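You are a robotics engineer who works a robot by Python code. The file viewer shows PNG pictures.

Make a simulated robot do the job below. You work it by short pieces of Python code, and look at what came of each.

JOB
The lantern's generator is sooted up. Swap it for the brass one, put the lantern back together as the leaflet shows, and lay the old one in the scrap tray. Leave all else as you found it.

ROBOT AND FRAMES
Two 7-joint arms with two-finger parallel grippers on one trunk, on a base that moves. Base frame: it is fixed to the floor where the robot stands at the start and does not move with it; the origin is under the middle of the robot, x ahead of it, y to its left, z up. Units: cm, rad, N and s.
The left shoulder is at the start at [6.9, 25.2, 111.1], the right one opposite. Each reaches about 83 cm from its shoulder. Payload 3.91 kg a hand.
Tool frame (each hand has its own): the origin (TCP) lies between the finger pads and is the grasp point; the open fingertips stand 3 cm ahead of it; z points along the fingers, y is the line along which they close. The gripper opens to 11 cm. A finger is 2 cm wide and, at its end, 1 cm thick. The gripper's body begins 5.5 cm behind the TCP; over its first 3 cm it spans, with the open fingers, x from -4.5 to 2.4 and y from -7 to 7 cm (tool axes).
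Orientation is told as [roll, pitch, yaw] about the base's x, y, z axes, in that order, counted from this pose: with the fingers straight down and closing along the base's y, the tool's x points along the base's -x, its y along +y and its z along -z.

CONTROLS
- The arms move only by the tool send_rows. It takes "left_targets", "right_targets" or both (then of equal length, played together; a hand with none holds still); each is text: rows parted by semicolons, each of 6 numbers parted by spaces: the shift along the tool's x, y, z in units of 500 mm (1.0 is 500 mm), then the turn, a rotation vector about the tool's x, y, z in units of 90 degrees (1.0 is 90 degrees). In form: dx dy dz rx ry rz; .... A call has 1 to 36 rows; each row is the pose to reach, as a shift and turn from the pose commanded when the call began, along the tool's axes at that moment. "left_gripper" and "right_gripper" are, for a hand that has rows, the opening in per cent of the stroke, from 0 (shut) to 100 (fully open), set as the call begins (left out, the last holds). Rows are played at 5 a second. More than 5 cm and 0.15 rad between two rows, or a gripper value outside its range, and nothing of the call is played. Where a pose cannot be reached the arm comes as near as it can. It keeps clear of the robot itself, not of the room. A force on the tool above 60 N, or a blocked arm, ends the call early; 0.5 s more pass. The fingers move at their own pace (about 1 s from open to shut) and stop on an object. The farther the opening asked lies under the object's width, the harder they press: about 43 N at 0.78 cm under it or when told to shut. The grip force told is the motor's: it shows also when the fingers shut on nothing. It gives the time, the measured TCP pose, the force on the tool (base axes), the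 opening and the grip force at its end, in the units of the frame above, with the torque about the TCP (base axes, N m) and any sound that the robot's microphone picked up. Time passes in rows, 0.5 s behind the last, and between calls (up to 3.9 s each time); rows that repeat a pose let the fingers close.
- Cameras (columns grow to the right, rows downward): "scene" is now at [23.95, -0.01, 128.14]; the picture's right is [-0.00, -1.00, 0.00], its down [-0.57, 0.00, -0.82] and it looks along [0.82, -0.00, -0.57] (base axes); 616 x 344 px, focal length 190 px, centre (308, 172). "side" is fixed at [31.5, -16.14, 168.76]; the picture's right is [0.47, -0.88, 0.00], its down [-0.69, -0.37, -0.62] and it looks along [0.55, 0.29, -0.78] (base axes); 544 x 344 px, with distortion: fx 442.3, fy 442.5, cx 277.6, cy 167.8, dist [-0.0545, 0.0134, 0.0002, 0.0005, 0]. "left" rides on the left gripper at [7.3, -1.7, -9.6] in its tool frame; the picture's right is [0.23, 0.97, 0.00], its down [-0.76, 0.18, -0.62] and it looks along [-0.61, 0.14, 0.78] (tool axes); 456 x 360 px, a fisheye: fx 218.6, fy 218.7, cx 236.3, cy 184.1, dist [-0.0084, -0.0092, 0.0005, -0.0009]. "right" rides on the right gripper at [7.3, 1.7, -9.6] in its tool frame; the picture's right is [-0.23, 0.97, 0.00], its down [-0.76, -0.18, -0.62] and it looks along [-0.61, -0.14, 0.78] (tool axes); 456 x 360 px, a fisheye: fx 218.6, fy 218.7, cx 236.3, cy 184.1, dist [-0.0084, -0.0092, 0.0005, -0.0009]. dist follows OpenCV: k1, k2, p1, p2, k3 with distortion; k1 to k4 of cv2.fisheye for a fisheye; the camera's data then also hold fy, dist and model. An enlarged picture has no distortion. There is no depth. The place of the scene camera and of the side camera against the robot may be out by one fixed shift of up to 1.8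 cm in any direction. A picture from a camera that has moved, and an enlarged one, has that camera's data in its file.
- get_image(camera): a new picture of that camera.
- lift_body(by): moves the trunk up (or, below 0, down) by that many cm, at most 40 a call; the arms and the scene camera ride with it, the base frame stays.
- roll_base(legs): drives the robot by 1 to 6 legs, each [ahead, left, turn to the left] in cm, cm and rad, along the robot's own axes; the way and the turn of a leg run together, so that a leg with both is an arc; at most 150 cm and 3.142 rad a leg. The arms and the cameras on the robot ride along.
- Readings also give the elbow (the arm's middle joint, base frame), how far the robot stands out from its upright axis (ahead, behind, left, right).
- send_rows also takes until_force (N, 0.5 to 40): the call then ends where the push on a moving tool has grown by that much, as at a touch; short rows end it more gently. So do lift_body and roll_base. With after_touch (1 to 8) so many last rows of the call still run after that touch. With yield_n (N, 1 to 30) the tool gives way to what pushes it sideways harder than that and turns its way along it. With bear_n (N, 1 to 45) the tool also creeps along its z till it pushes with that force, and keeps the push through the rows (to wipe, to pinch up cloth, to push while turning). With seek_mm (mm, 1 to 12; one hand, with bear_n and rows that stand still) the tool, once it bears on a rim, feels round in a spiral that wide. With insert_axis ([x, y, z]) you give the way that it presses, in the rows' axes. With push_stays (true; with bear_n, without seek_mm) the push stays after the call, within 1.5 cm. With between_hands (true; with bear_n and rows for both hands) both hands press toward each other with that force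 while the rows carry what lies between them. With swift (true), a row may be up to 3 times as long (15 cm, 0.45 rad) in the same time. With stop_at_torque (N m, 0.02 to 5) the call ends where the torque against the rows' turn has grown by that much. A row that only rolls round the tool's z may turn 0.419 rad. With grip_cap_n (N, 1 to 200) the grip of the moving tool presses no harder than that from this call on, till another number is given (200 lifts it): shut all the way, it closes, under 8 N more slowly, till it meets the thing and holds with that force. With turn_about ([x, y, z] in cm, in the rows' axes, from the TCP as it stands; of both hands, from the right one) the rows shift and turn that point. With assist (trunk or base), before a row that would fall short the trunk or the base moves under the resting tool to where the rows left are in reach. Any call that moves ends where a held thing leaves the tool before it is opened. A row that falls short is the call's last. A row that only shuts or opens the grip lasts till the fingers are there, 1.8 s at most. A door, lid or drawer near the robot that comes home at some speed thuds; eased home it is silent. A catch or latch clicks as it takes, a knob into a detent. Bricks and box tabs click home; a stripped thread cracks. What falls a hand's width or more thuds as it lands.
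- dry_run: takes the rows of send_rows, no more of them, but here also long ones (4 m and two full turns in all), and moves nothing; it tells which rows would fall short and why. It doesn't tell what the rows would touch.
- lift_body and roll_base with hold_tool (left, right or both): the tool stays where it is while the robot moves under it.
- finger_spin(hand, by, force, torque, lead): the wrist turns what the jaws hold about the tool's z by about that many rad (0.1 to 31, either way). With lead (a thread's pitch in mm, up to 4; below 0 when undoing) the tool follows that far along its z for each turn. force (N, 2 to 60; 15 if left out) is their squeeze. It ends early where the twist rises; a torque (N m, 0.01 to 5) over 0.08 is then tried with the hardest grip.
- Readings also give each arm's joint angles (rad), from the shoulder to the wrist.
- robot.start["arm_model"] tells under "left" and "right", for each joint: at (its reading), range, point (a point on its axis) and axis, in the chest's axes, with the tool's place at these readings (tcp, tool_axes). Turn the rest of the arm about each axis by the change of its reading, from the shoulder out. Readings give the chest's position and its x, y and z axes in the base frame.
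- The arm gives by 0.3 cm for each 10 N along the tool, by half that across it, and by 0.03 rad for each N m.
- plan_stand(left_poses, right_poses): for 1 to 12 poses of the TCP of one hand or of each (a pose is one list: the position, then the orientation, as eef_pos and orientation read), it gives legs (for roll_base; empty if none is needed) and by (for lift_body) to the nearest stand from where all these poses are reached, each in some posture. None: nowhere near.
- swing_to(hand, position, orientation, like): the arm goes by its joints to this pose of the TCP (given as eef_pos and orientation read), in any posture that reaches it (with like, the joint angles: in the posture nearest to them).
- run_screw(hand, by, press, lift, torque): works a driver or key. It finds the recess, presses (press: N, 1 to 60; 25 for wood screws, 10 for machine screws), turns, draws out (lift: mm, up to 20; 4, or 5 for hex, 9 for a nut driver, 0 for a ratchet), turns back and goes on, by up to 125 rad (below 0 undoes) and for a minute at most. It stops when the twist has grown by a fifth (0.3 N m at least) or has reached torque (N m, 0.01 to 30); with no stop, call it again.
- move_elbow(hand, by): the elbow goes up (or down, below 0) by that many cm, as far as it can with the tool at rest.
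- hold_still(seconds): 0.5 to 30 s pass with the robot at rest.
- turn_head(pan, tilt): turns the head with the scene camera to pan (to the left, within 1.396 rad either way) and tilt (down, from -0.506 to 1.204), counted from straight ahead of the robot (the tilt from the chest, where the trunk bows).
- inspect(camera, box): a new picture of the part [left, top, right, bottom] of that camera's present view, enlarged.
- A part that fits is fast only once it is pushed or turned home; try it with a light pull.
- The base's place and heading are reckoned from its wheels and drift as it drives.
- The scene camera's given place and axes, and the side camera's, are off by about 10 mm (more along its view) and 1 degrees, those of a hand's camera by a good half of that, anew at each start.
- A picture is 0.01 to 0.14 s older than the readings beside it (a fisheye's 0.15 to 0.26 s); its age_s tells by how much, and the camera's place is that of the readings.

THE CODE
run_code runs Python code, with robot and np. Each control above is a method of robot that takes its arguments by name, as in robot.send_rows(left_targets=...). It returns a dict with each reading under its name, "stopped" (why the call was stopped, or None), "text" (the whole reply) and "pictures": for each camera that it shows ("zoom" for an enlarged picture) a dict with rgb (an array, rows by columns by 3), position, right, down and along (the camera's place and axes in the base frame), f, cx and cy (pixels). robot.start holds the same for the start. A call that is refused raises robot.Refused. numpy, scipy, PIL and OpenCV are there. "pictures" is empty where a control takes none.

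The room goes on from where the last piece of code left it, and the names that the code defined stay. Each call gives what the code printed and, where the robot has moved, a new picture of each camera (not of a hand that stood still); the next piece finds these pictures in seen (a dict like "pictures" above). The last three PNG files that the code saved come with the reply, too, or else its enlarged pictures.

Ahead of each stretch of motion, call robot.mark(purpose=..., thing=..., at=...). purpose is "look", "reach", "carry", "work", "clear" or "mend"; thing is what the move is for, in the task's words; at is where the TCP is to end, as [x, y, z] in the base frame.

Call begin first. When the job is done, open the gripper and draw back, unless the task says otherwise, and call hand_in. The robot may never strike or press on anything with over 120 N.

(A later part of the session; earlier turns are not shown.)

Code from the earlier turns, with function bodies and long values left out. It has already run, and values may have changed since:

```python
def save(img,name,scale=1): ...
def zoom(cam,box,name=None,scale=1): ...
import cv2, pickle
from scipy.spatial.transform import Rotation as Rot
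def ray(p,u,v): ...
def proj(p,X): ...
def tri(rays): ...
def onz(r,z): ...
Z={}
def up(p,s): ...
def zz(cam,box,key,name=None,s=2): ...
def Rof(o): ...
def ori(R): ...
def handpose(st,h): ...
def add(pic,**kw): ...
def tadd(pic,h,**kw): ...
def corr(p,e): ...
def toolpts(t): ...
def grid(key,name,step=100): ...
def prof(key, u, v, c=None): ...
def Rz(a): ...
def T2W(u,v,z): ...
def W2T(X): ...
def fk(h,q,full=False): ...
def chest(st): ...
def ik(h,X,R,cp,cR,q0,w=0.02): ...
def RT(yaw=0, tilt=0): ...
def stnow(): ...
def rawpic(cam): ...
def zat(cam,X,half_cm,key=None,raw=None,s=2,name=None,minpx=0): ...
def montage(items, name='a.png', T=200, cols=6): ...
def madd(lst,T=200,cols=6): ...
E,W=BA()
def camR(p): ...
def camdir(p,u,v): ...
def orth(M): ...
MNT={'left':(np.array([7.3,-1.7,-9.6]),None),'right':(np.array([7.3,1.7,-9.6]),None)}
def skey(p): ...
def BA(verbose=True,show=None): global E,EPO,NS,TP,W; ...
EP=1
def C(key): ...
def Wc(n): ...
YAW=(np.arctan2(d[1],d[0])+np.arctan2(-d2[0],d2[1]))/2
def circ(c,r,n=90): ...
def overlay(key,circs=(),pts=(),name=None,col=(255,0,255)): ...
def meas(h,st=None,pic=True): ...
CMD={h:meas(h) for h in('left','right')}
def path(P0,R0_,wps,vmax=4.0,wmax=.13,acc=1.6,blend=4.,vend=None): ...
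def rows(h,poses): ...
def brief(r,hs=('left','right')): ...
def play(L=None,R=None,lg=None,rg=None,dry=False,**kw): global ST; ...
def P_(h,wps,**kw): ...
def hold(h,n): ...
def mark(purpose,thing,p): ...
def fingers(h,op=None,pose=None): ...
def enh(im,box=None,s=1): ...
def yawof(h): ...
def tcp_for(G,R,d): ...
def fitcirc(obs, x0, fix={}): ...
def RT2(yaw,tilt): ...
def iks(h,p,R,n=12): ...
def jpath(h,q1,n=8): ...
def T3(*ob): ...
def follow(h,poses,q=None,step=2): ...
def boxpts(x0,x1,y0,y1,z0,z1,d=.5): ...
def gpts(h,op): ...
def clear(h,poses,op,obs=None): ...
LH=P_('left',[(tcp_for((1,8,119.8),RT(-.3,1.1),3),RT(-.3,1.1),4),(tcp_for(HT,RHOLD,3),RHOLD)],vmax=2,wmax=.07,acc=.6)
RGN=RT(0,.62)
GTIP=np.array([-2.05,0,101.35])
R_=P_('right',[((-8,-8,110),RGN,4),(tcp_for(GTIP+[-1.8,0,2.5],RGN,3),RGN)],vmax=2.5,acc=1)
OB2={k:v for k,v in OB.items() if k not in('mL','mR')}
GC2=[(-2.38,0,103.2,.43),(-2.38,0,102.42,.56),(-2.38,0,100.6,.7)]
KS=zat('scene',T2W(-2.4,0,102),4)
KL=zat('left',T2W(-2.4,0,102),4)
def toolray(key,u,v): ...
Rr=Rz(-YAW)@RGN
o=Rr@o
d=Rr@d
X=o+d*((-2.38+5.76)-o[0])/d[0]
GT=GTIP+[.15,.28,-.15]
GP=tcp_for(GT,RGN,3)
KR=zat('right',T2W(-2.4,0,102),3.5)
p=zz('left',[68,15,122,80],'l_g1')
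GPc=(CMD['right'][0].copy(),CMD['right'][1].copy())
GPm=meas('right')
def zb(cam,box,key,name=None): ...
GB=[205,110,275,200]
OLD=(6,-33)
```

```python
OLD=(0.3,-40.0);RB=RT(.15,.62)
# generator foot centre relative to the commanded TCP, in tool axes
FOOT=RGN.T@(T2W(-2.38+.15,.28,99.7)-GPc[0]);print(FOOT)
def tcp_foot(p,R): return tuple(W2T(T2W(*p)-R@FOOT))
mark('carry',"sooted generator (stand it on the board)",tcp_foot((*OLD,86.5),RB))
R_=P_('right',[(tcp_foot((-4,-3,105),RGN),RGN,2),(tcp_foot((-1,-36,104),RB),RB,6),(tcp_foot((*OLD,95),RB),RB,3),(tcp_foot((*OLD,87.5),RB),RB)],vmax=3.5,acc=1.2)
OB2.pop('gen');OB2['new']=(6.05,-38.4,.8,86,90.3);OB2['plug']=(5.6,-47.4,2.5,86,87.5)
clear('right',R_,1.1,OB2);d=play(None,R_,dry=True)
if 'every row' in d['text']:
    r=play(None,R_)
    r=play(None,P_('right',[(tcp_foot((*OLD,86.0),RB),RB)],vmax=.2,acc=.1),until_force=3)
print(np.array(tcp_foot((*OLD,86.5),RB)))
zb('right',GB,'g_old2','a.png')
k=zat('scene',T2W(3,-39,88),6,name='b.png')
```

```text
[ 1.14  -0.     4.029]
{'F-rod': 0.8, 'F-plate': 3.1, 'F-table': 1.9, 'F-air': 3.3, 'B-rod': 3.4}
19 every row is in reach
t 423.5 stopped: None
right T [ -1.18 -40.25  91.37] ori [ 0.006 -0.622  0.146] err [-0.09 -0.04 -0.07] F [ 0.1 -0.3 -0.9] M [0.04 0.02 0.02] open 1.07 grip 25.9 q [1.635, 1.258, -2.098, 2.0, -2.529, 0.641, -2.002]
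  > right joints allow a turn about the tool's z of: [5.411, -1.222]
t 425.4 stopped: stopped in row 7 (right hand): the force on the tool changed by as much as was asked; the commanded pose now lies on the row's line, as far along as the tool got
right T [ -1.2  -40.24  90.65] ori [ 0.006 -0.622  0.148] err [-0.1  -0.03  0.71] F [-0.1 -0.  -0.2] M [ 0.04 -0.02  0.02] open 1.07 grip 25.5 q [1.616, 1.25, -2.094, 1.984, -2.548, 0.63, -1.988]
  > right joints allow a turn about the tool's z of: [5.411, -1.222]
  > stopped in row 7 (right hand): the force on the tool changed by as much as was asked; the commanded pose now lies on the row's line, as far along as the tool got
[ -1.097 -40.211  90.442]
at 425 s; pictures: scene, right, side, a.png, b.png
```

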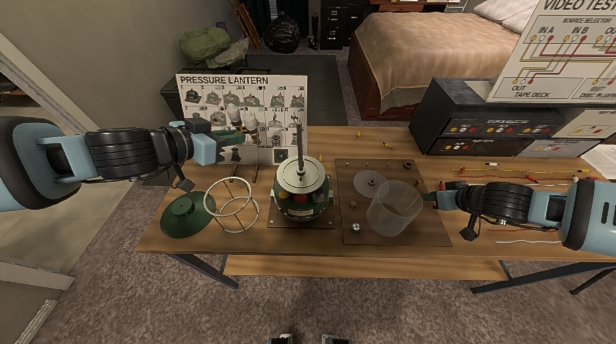

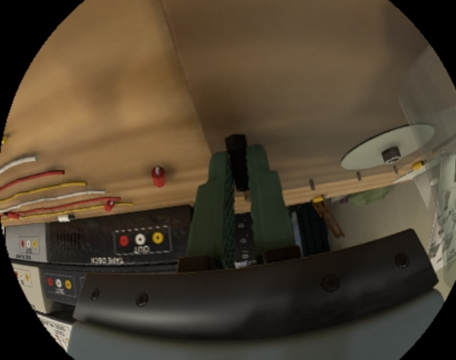

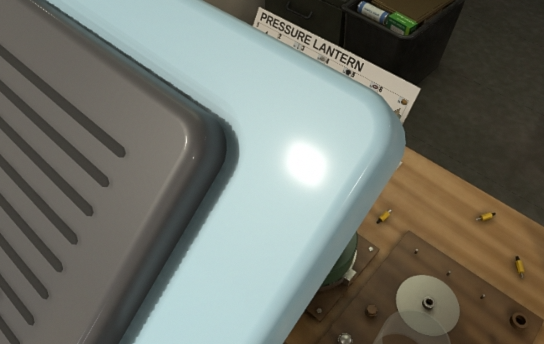

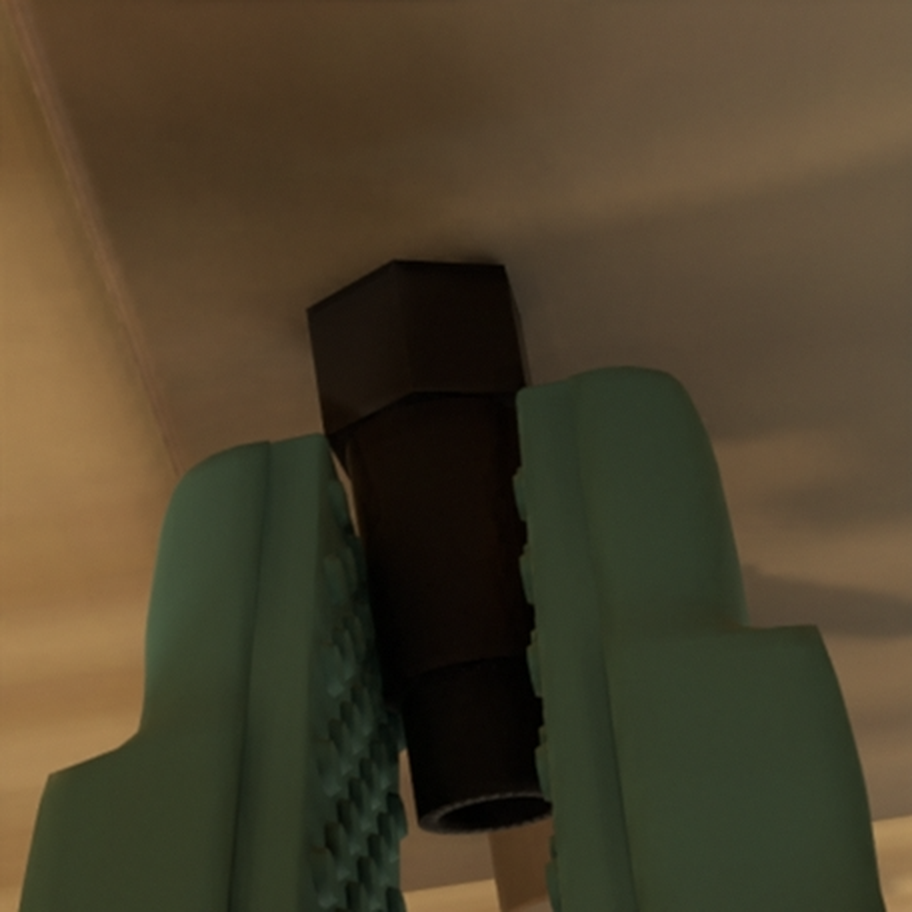

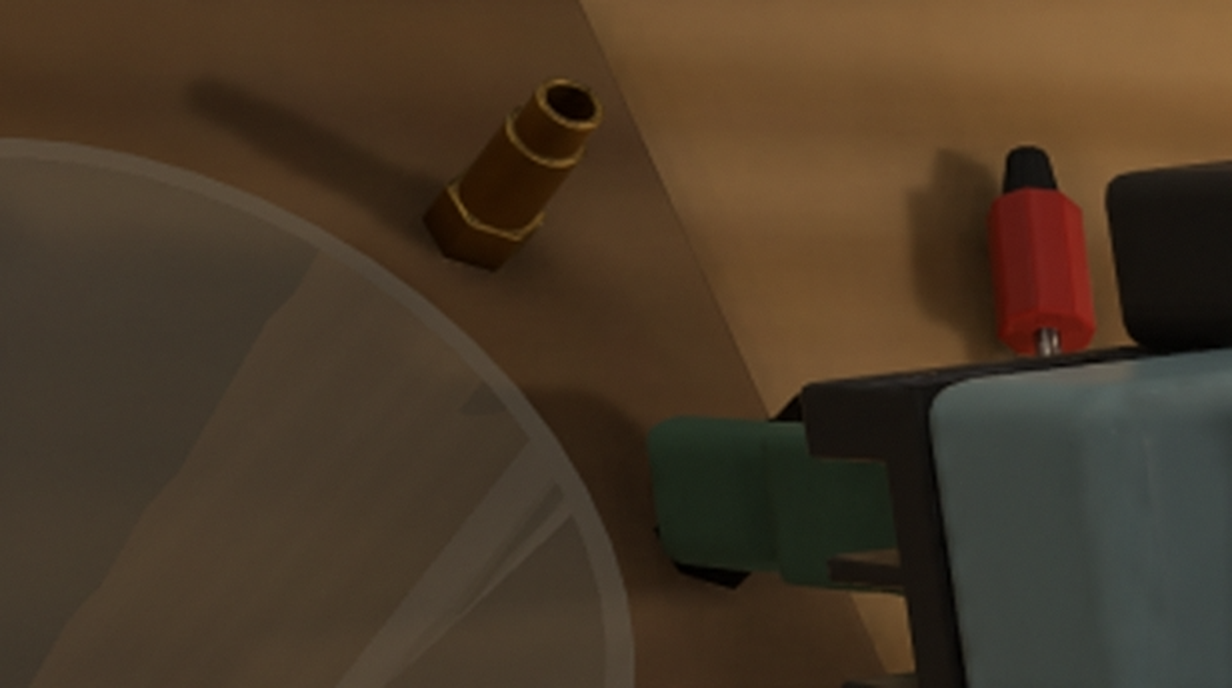

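```python
OLDQ=(CMD['right'][0].copy(),CMD['right'][1].copy());p0=W2T(OLDQ[0]);print(p0)
NEW=np.array([6.05,-38.4,86.7])
mark('reach',"brass generator",tcp_foot(NEW,RB))
R_=[(OLDQ[0]-[0,0,.03],RB)]*3+P_('right',[((p0[0],p0[1],p0[2]+3.8),RB,1),(tcp_foot(NEW+[-1.3,-.2,3.2],RB),RB)],vmax=1.6,acc=.6)
r=play(None,R_,rg=24)
KR=zat('right',T2W(6,-38.4,88.5),3.5);overlay(KR,[(6.05,-38.4,90.15,.43),(6.05,-38.4,87.5,.7)],fingers('right'),'a.png');print(KR)
k=zat('scene',T2W(3,-39,88),6);overlay(k,[(6.05,-38.4,90.15,.43)],fingers('right'),'b.png');print(k,W2T(meas('right')[0]))
```

```text
[ -1.046 -40.245  90.763]
t 427.8 stopped: None
right T [  3.25 -38.8   93.72] ori [-0.005 -0.618  0.154] err [-0.1   0.01 -0.12] F [-0.1  0.4 -0.2] M [-0.01  0.03 -0.01] open 2.68 grip 0.1 q [1.682, 1.157, -2.049, 1.909, -2.368, 0.679, -2.094]
  > right joints allow a turn about the tool's z of: [5.411, -1.222]
z156
z157 [  3.36  -38.74   93.772]
at 428 s; pictures: scene, right, side, a.png, b.png
```

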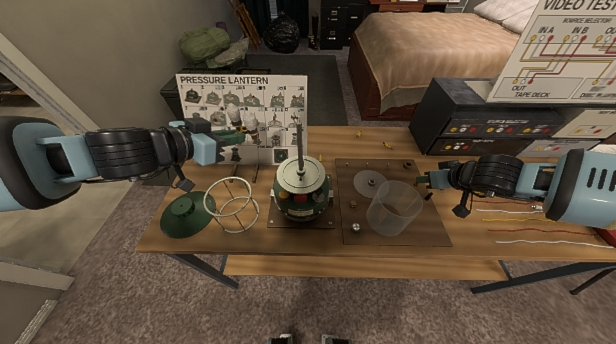

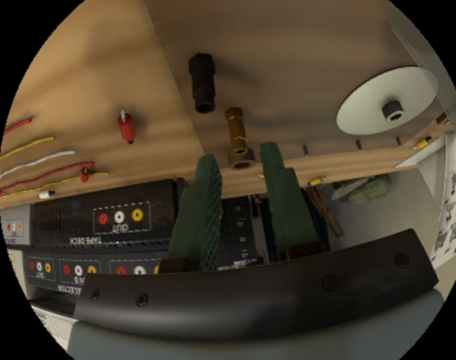

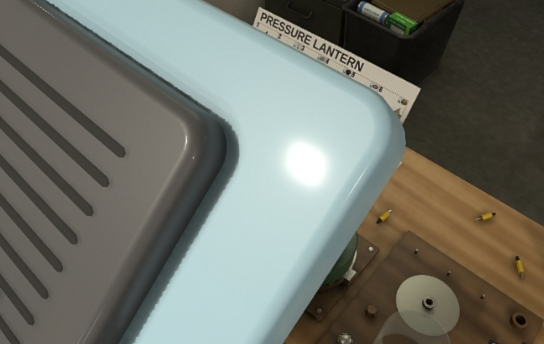

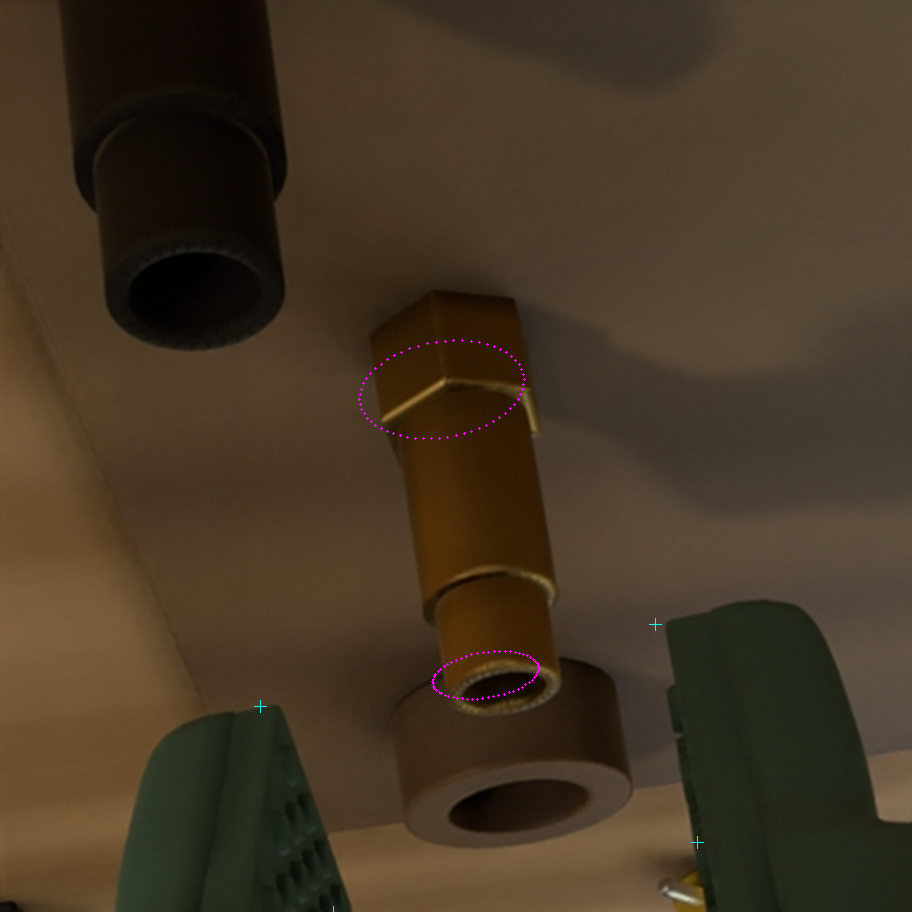

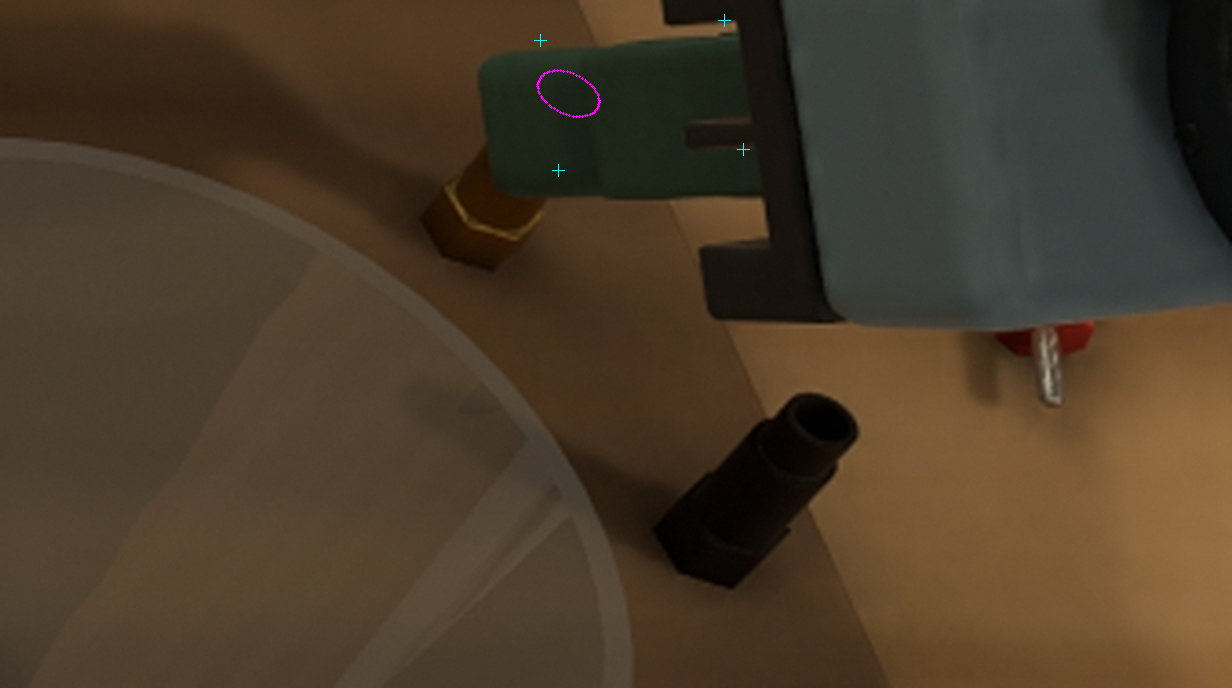

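```python
d1=W2T(onz(ray(C('z157'),569,104),90.2))-W2T(onz(ray(C('z157'),821,421),90.2))
d2=W2T(onz(ray(C('z156'),507,687),90.2))-W2T(onz(ray(C('z156'),195,297),90.2));print(d1,d2)
# where the old one's top sat in the hand, and where the new one's top is now (tool axes)
Rr=Rz(-YAW)@RB
def intool(key,u,v,dz):
    o,d=toolray(key,u,v);o=Rr@o;d=Rr@d;return o+d*(dz-o[2])/d[2]
o,d=toolray('g_old2',487,813);o=Rr@o;d=Rr@d;top0=Rr@FOOT+[0,0,3.5];t=(top0-o)@d;top0b=o+t*d;print(top0,top0b)
cur=W2T(meas('right')[0]);dz=top0b[2]-(cur[2]-90.68)
print('old',cur+intool('z156',195,297,dz)-top0b*[1,1,0],'new',cur+intool('z156',507,687,dz)-top0b*[1,1,0],'from scene',p0+d1)
```

```text
[5.564 1.562 0.   ] [5.427 1.57  0.   ]
[ 1.397  0.211 -0.442] [ 1.363  0.182 -0.579]
old [ -0.653 -40.031  90.101] new [  4.808 -38.451  90.101] from scene [  4.517 -38.682  90.763]
at 428 s; pictures: none, as the robot has not moved
```

```python
NP=(4.42,-38.72,90.72)
r=play(None,P_('right',[((NP[0]-.5,NP[1]-.07,NP[2]+1.2),RB,.5),(NP,RB)],vmax=.6,acc=.3),until_force=3)
zb('right',GB,'g_new0')
def blend(k1,k2,name):
    a=cv2.cvtColor(Z[k1]['rgb'],cv2.COLOR_RGB2GRAY);e=cv2.Canny(cv2.GaussianBlur(np.clip((a/255.)**.5*255,0,255).astype(np.uint8),(0,0),1.5),12,28)
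    im=np.clip((Z[k2]['rgb']/255.)**.7*255,0,255).astype(np.uint8);im[e>0]=(0,255,255);save(im,name)
blend('g_old2','g_new0','a.png')
```

```text
t 429.9 stopped: None
right T [  4.29 -38.66  90.62] ori [-0.005 -0.618  0.154] err [-0.13  0.06 -0.1 ] F [ 0.3  0.7 -0.7] M [-0.01  0.02  0.04] open 2.68 grip 0.0 q [1.602, 1.098, -2.039, 1.819, -2.428, 0.623, -2.047]
  > right joints allow a turn about the tool's z of: [6.283, -1.396]
at 430 s; pictures: scene, right, side, a.png
```

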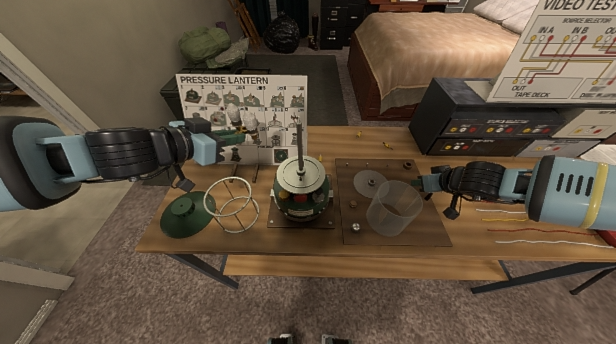

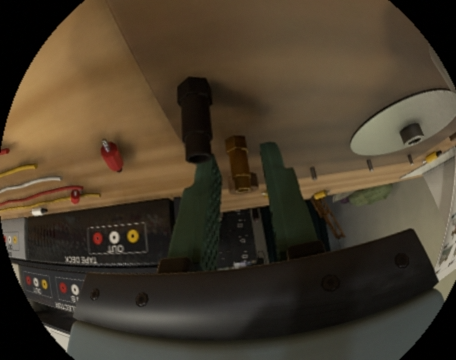

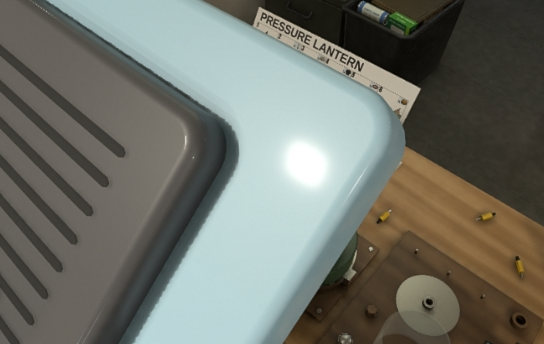

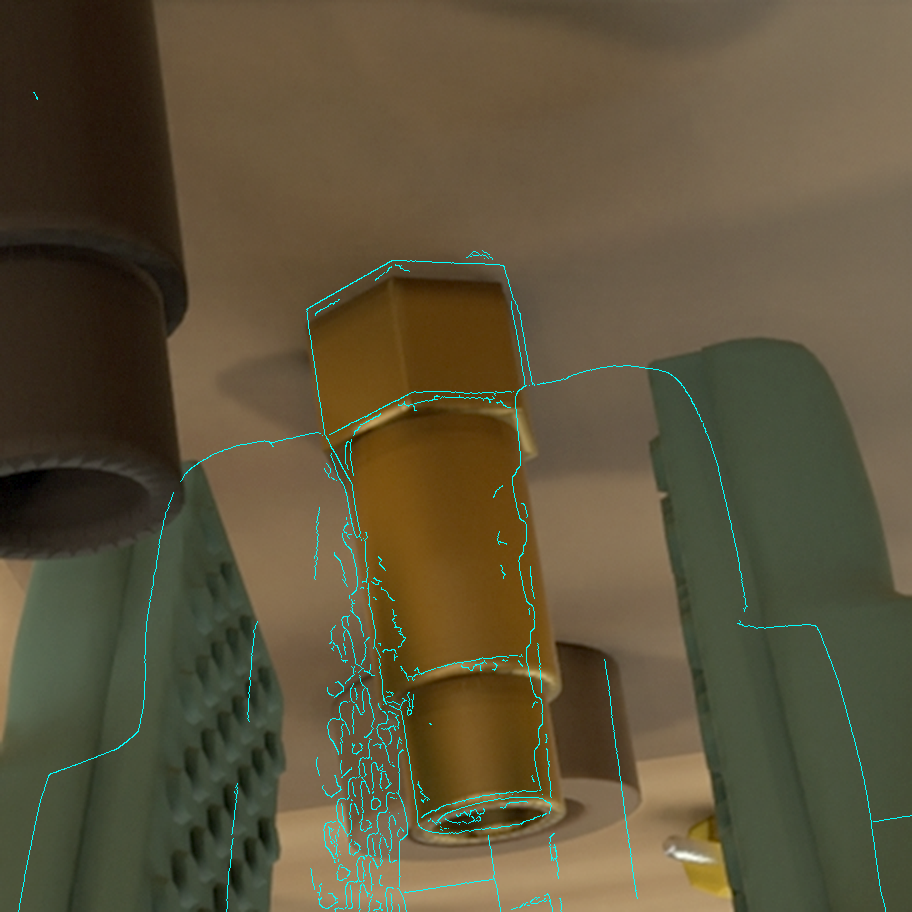

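```python
NP=(4.52,-38.71,90.74)
r=play(None,[(T2W(*NP),RB)]*5,rg=0,grip_cap_n=30)
zb('right',GB,'g_new1')
mark('carry',"brass generator (set it on the lantern's nipple)",GP)
r=play(None,P_('right',[((NP[0],NP[1],NP[2]+2),RB)],vmax=.4,acc=.2),until_force=8)
if not r['stopped']:
    R_=P_('right',[((NP[0],NP[1],100),RB,3),(tcp_foot((0,-33,104.5),RB),RB,5),(tcp_foot((-4,-4,105),RGN),RGN,2),((GP[0],GP[1],GP[2]+3.2),RGN,.8),((GP[0],GP[1],GP[2]+2.2),RGN)],vmax=3.5,acc=1.2,vend=.5)
    OB2.pop('new');OB2['old']=(*OLD,.8,86,90.3);clear('right',R_,1.1,OB2)
    r=play(None,R_)
zb('right',GB,'g_new2');blend('g_old1','g_new2','a.png');zb('left',[68,15,122,80],'l_g3');blend('l_g2','l_g3','b.png');blend('g_old2','g_new1','c.png')
```

```text
t 432.2 stopped: None
right T [  4.31 -38.6   90.82] ori [-0.004 -0.621  0.156] err [-0.21  0.11  0.08] F [-0.9 -0.7  1.1] M [-0.01 -0.01  0.  ] open 0.98 grip 26.1 q [1.625, 1.091, -2.07, 1.813, -2.431, 0.613, -2.032]
  > right joints allow a turn about the tool's z of: [6.283, -1.396]
t 434.1 stopped: None
right T [  4.37 -38.72  92.68] ori [-0.008 -0.622  0.154] err [-0.15 -0.01 -0.06] F [ 1.6 -0.7 -0.1] M [-0.01 -0.    0.02] open 0.98 grip 26.6 q [1.672, 1.114, -2.068, 1.85, -2.375, 0.644, -2.077]
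  > right joints allow a turn about the tool's z of: [6.283, -1.222]
{'F-rod': 0.5, 'F-plate': 2.6, 'F-air': 2.9, 'B-rod': 3.1}
t 438.8 stopped: None
right T [ -3.84   0.22 105.74] ori [-0.007 -0.621  0.006] err [-0.2  -0.06 -0.1 ] F [-0.  -0.4  0.6] M [ 0.03 -0.04  0.02] open 0.98 grip 26.3 q [1.836, 0.115, -1.817, 1.93, -2.142, 1.492, -1.243]
  > right joints allow a turn about the tool's z of: [4.887, -1.92]
at 439 s; pictures: scene, right, side, a.png, b.png, c.png
```

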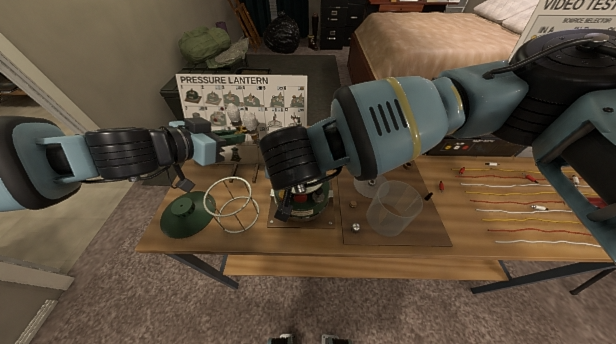

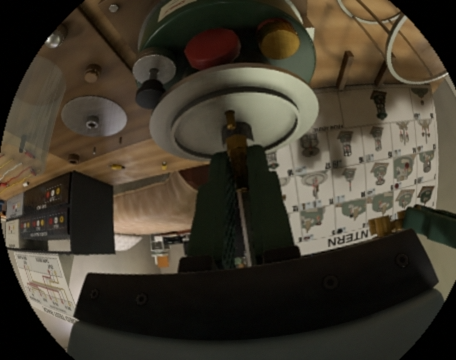

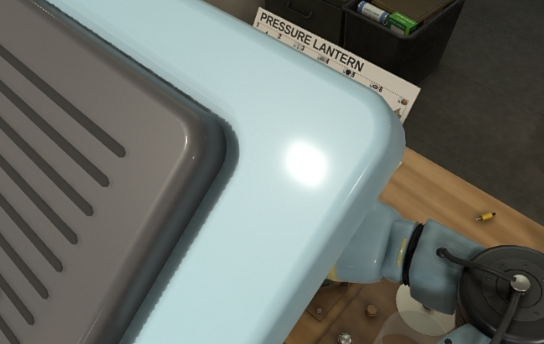

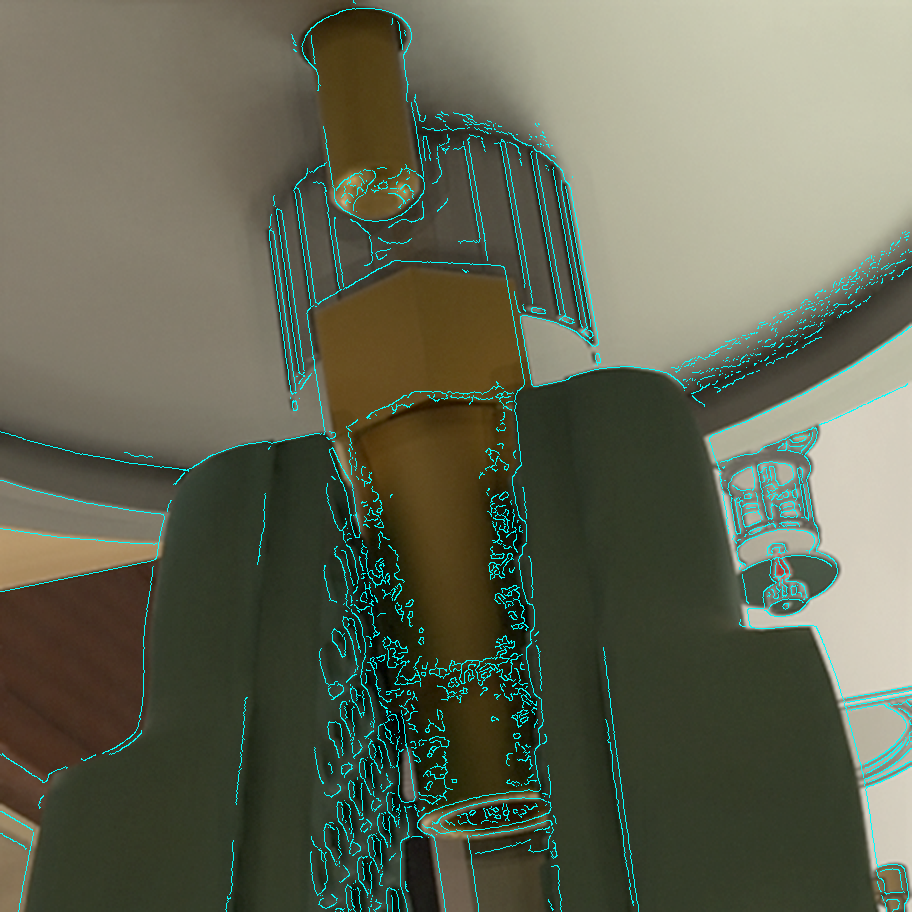

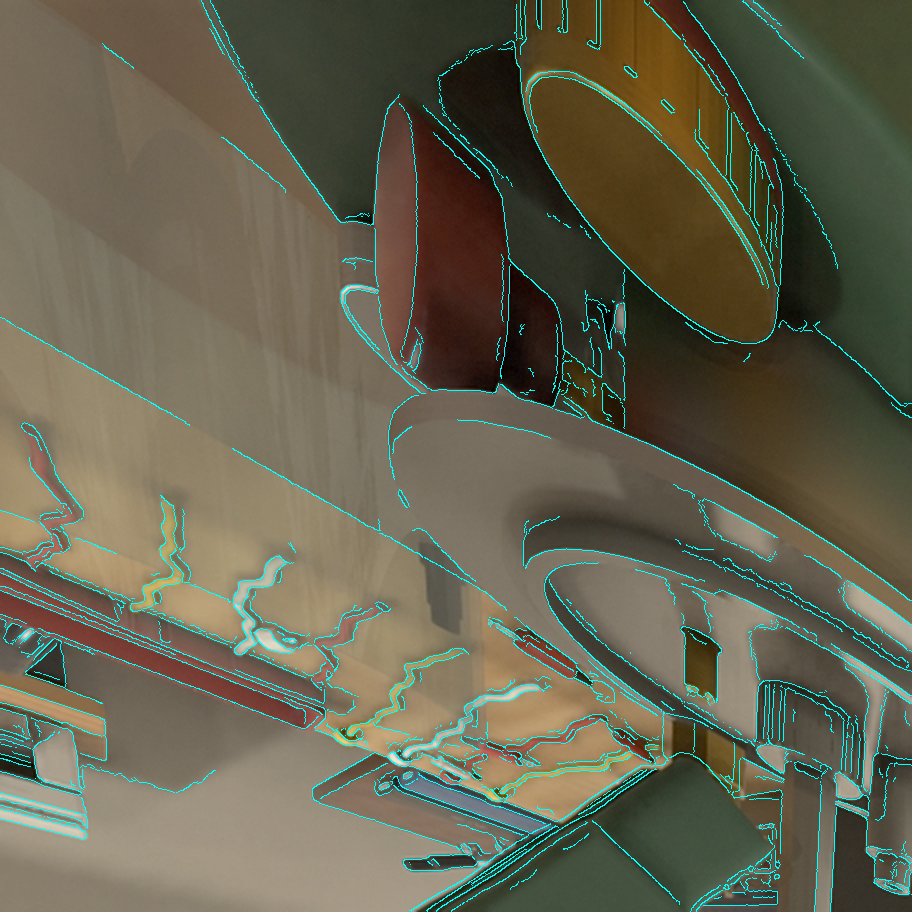

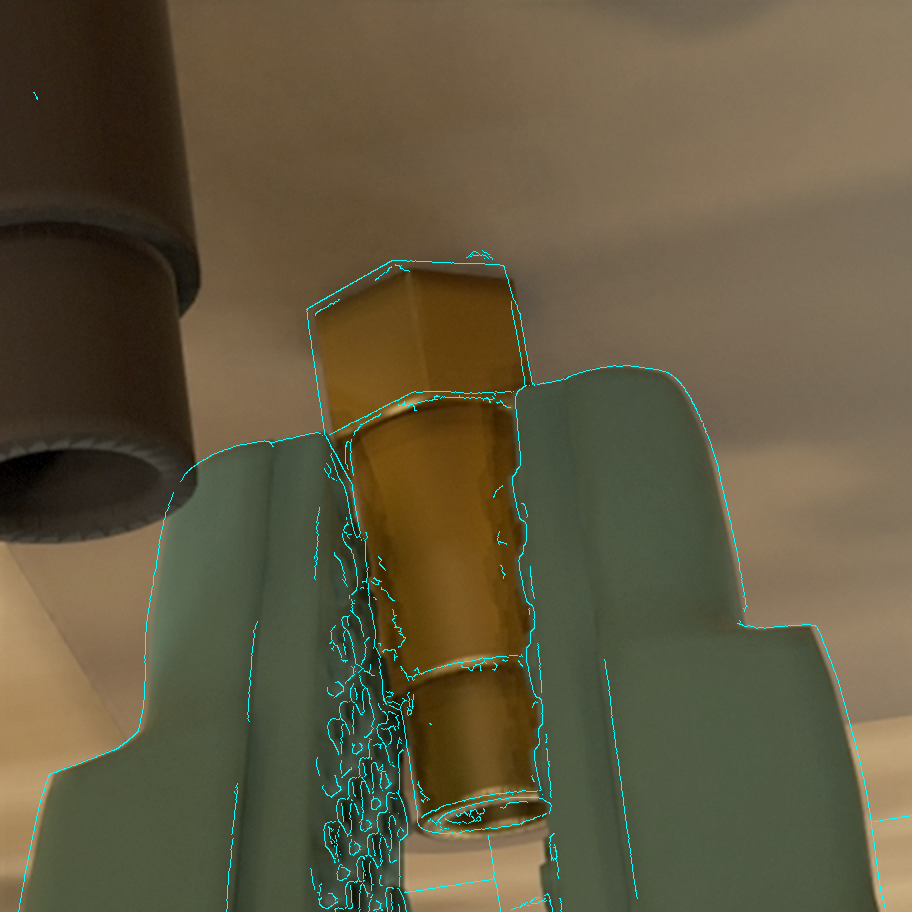

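```python
g=(GP[0]-.04,GP[1]-.03)
r=play(None,P_('right',[((*g,GP[2]+1.9),RGN,.1),((*g,GP[2]-.5),RGN)],vmax=.15,acc=.1),until_force=6)
zb('right',GB,'g_new3');blend('g_old0','g_new3','a.png');zb('left',[68,15,122,80],'l_g4');blend('l_g1','l_g4','b.png');print(GP,W2T(CMD['right'][0]),W2T(GPm[0]))
```

```text
t 441.2 stopped: stopped in row 10 (right hand): the force on the tool changed by as much as was asked; the commanded pose now lies on the row's line, as far along as the tool got
right T [ -3.99   0.34 104.97] ori [-0.008 -0.62   0.005] err [-0.3   0.09  1.83] F [0.  0.  0.2] M [-0.01  0.05  0.01] open 0.98 grip 25.5 q [1.824, 0.11, -1.829, 1.923, -2.155, 1.487, -1.236]
  > right joints allow a turn about the tool's z of: [4.887, -1.92]
  > stopped in row 10 (right hand): the force on the tool changed by as much as was asked; the commanded pose now lies on the row's line, as far along as the tool got
(np.float64(-3.643105481611915), np.float64(0.28), np.float64(103.6416353699876)) [ -3.933   0.349 104.99 ] [ -3.78    0.296 103.682]
at 441 s; pictures: scene, right, side, a.png, b.png
```

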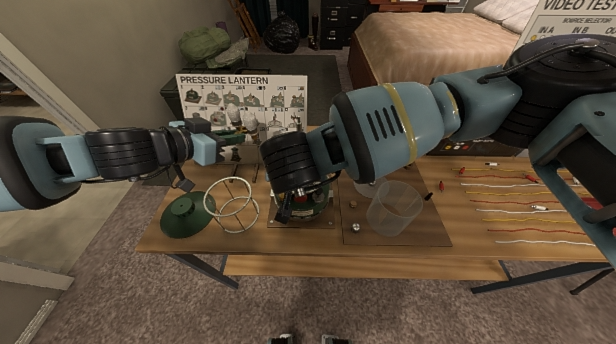

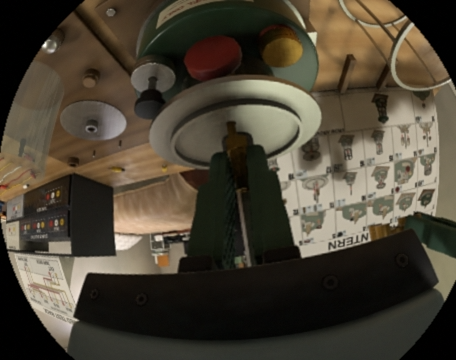

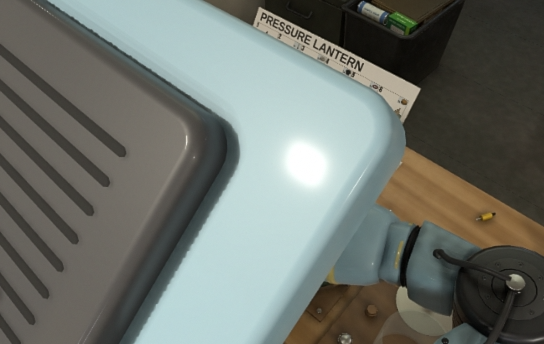

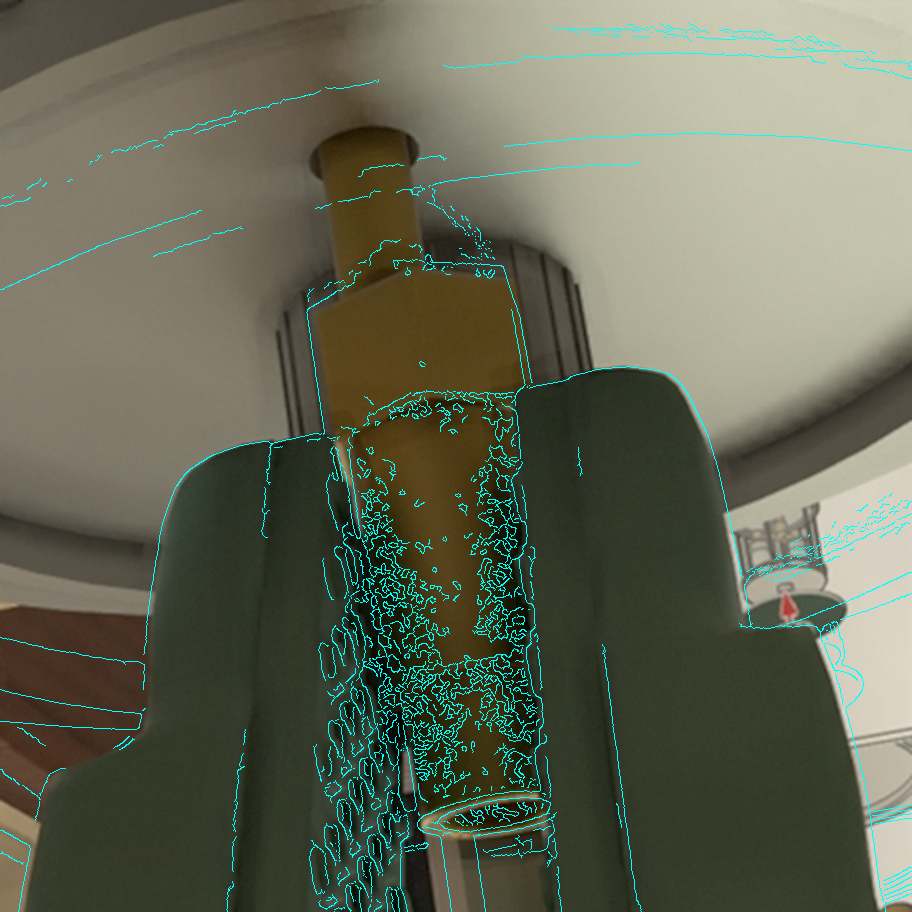

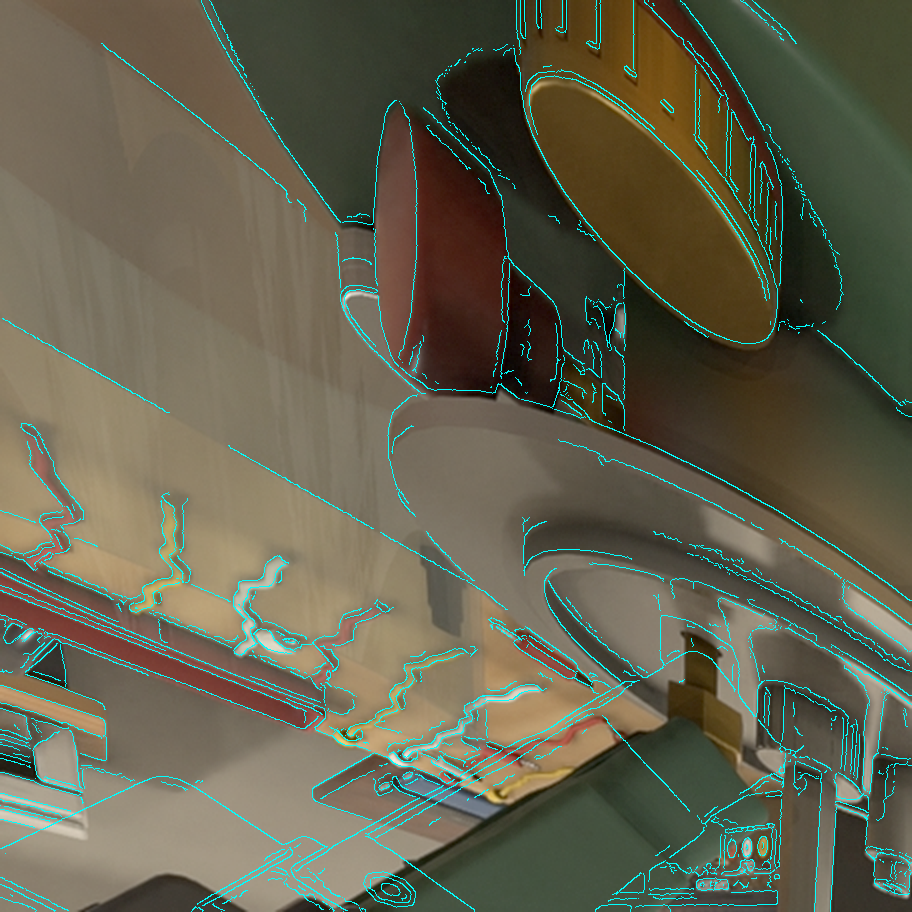

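```python
p0=W2T(CMD['right'][0]);g=p0+[-.05,-.18,.15]
r=play(None,[(T2W(*(p0+[0,0,.15])),RGN),(T2W(*g),RGN),(T2W(*g),RGN)])
zb('right',[215,105,255,160],'g_c1');enh(Z['g_c1']['rgb']).save('a.png');zb('left',[88,20,108,50],'l_g5');enh(Z['l_g5']['rgb']).save('b.png');zb('right',GB,'g_new4');enh(Z['g_new4']['rgb']).save('c.png')
```

```text
t 442.3 stopped: None
right T [ -4.07   0.14 105.04] ori [ 0.005 -0.619 -0.001] err [-0.09 -0.03 -0.1 ] F [0.3 1.5 0. ] M [-0.03 -0.06  0.03] open 0.98 grip 26.0 q [1.824, 0.122, -1.826, 1.937, -2.157, 1.482, -1.23]
  > right joints allow a turn about the tool's z of: [4.887, -1.92]
at 442 s; pictures: scene, side, a.png, b.png, c.png
```

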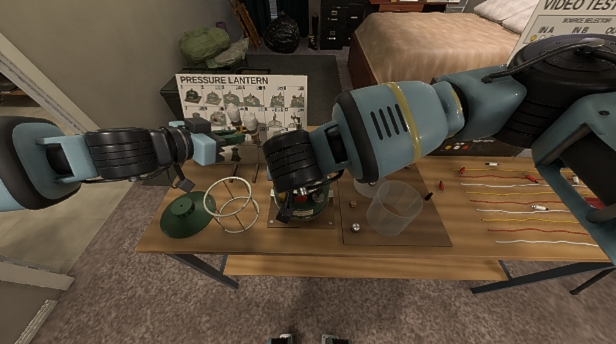

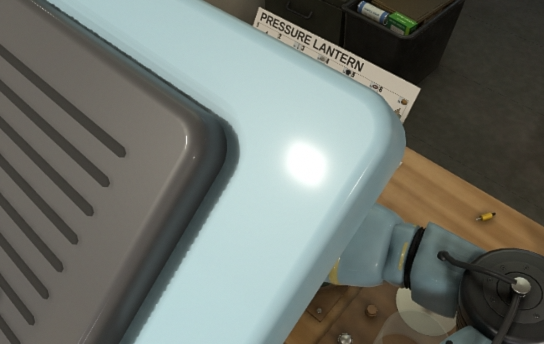

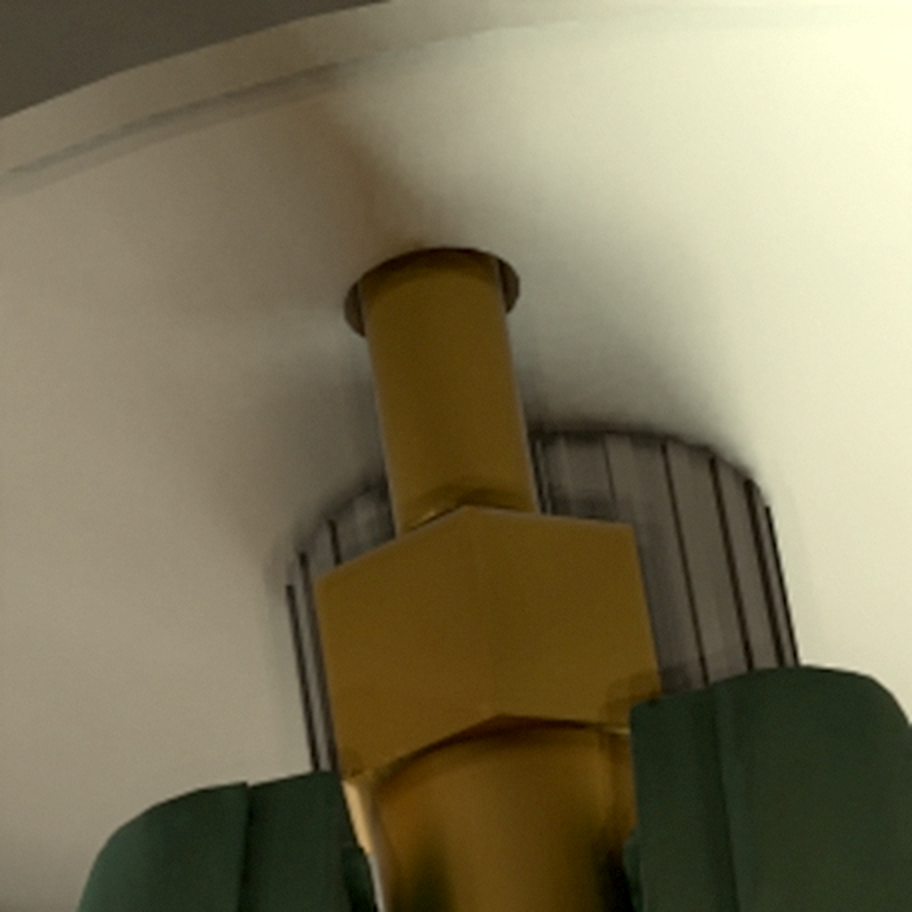

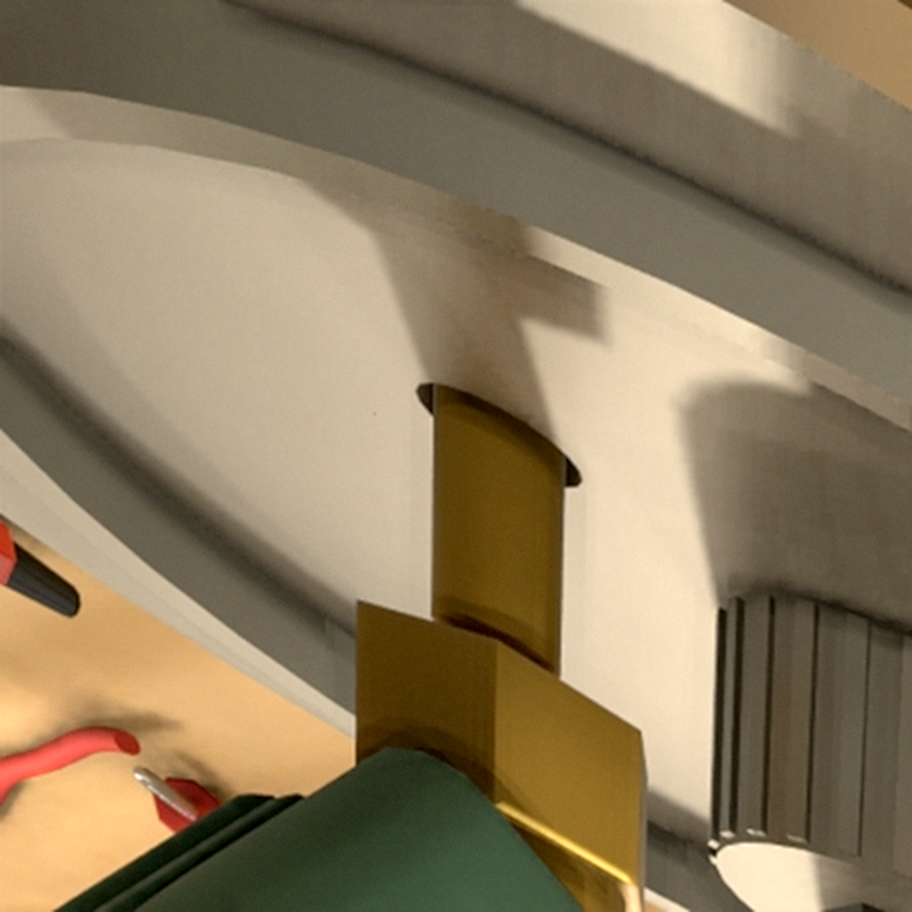

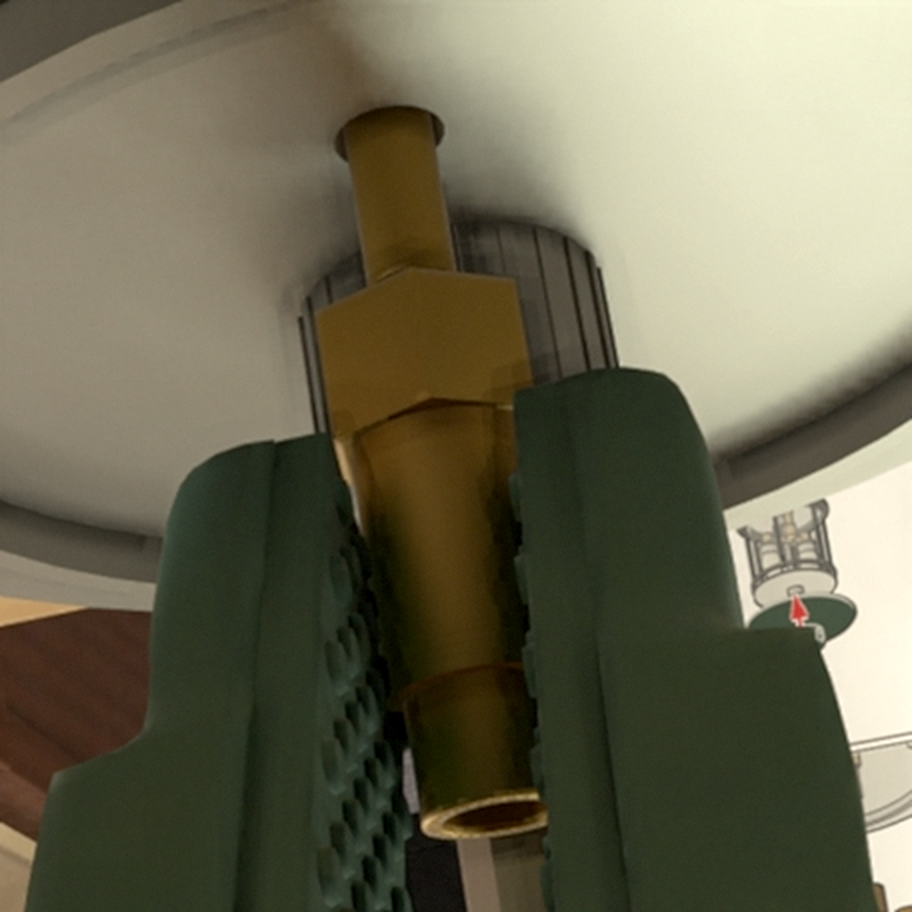

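```python
r=play(None,P_('right',[((g[0],g[1],103.2),RGN)],vmax=.12,acc=.1),until_force=8)
zb('right',GB,'g_new5');blend('g_old0','g_new5','a.png');zb('left',[88,20,108,50],'l_g6');enh(Z['l_g6']['rgb']).save('b.png');print(W2T(CMD['right'][0]),W2T(GPm[0]))
```

```text
t 446.1 stopped: stopped in row 16 (right hand): the force on the tool changed by as much as was asked; the commanded pose now lies on the row's line, as far along as the tool got
right T [ -4.06   0.02 103.76] ori [ 0.005 -0.625 -0.002] err [-0.08 -0.15  0.56] F [-0.1  0.4  0.5] M [0.05 0.02 0.01] open 0.98 grip 26.3 q [1.803, 0.115, -1.852, 1.932, -2.194, 1.473, -1.211]
  > right joints allow a turn about the tool's z of: [4.887, -2.094]
  > stopped in row 16 (right hand): the force on the tool changed by as much as was asked; the commanded pose now lies on the row's line, as far along as the tool got
[ -3.936   0.127 103.678] [ -3.78    0.296 103.682]
at 446 s; pictures: scene, right, side, a.png, b.png
```

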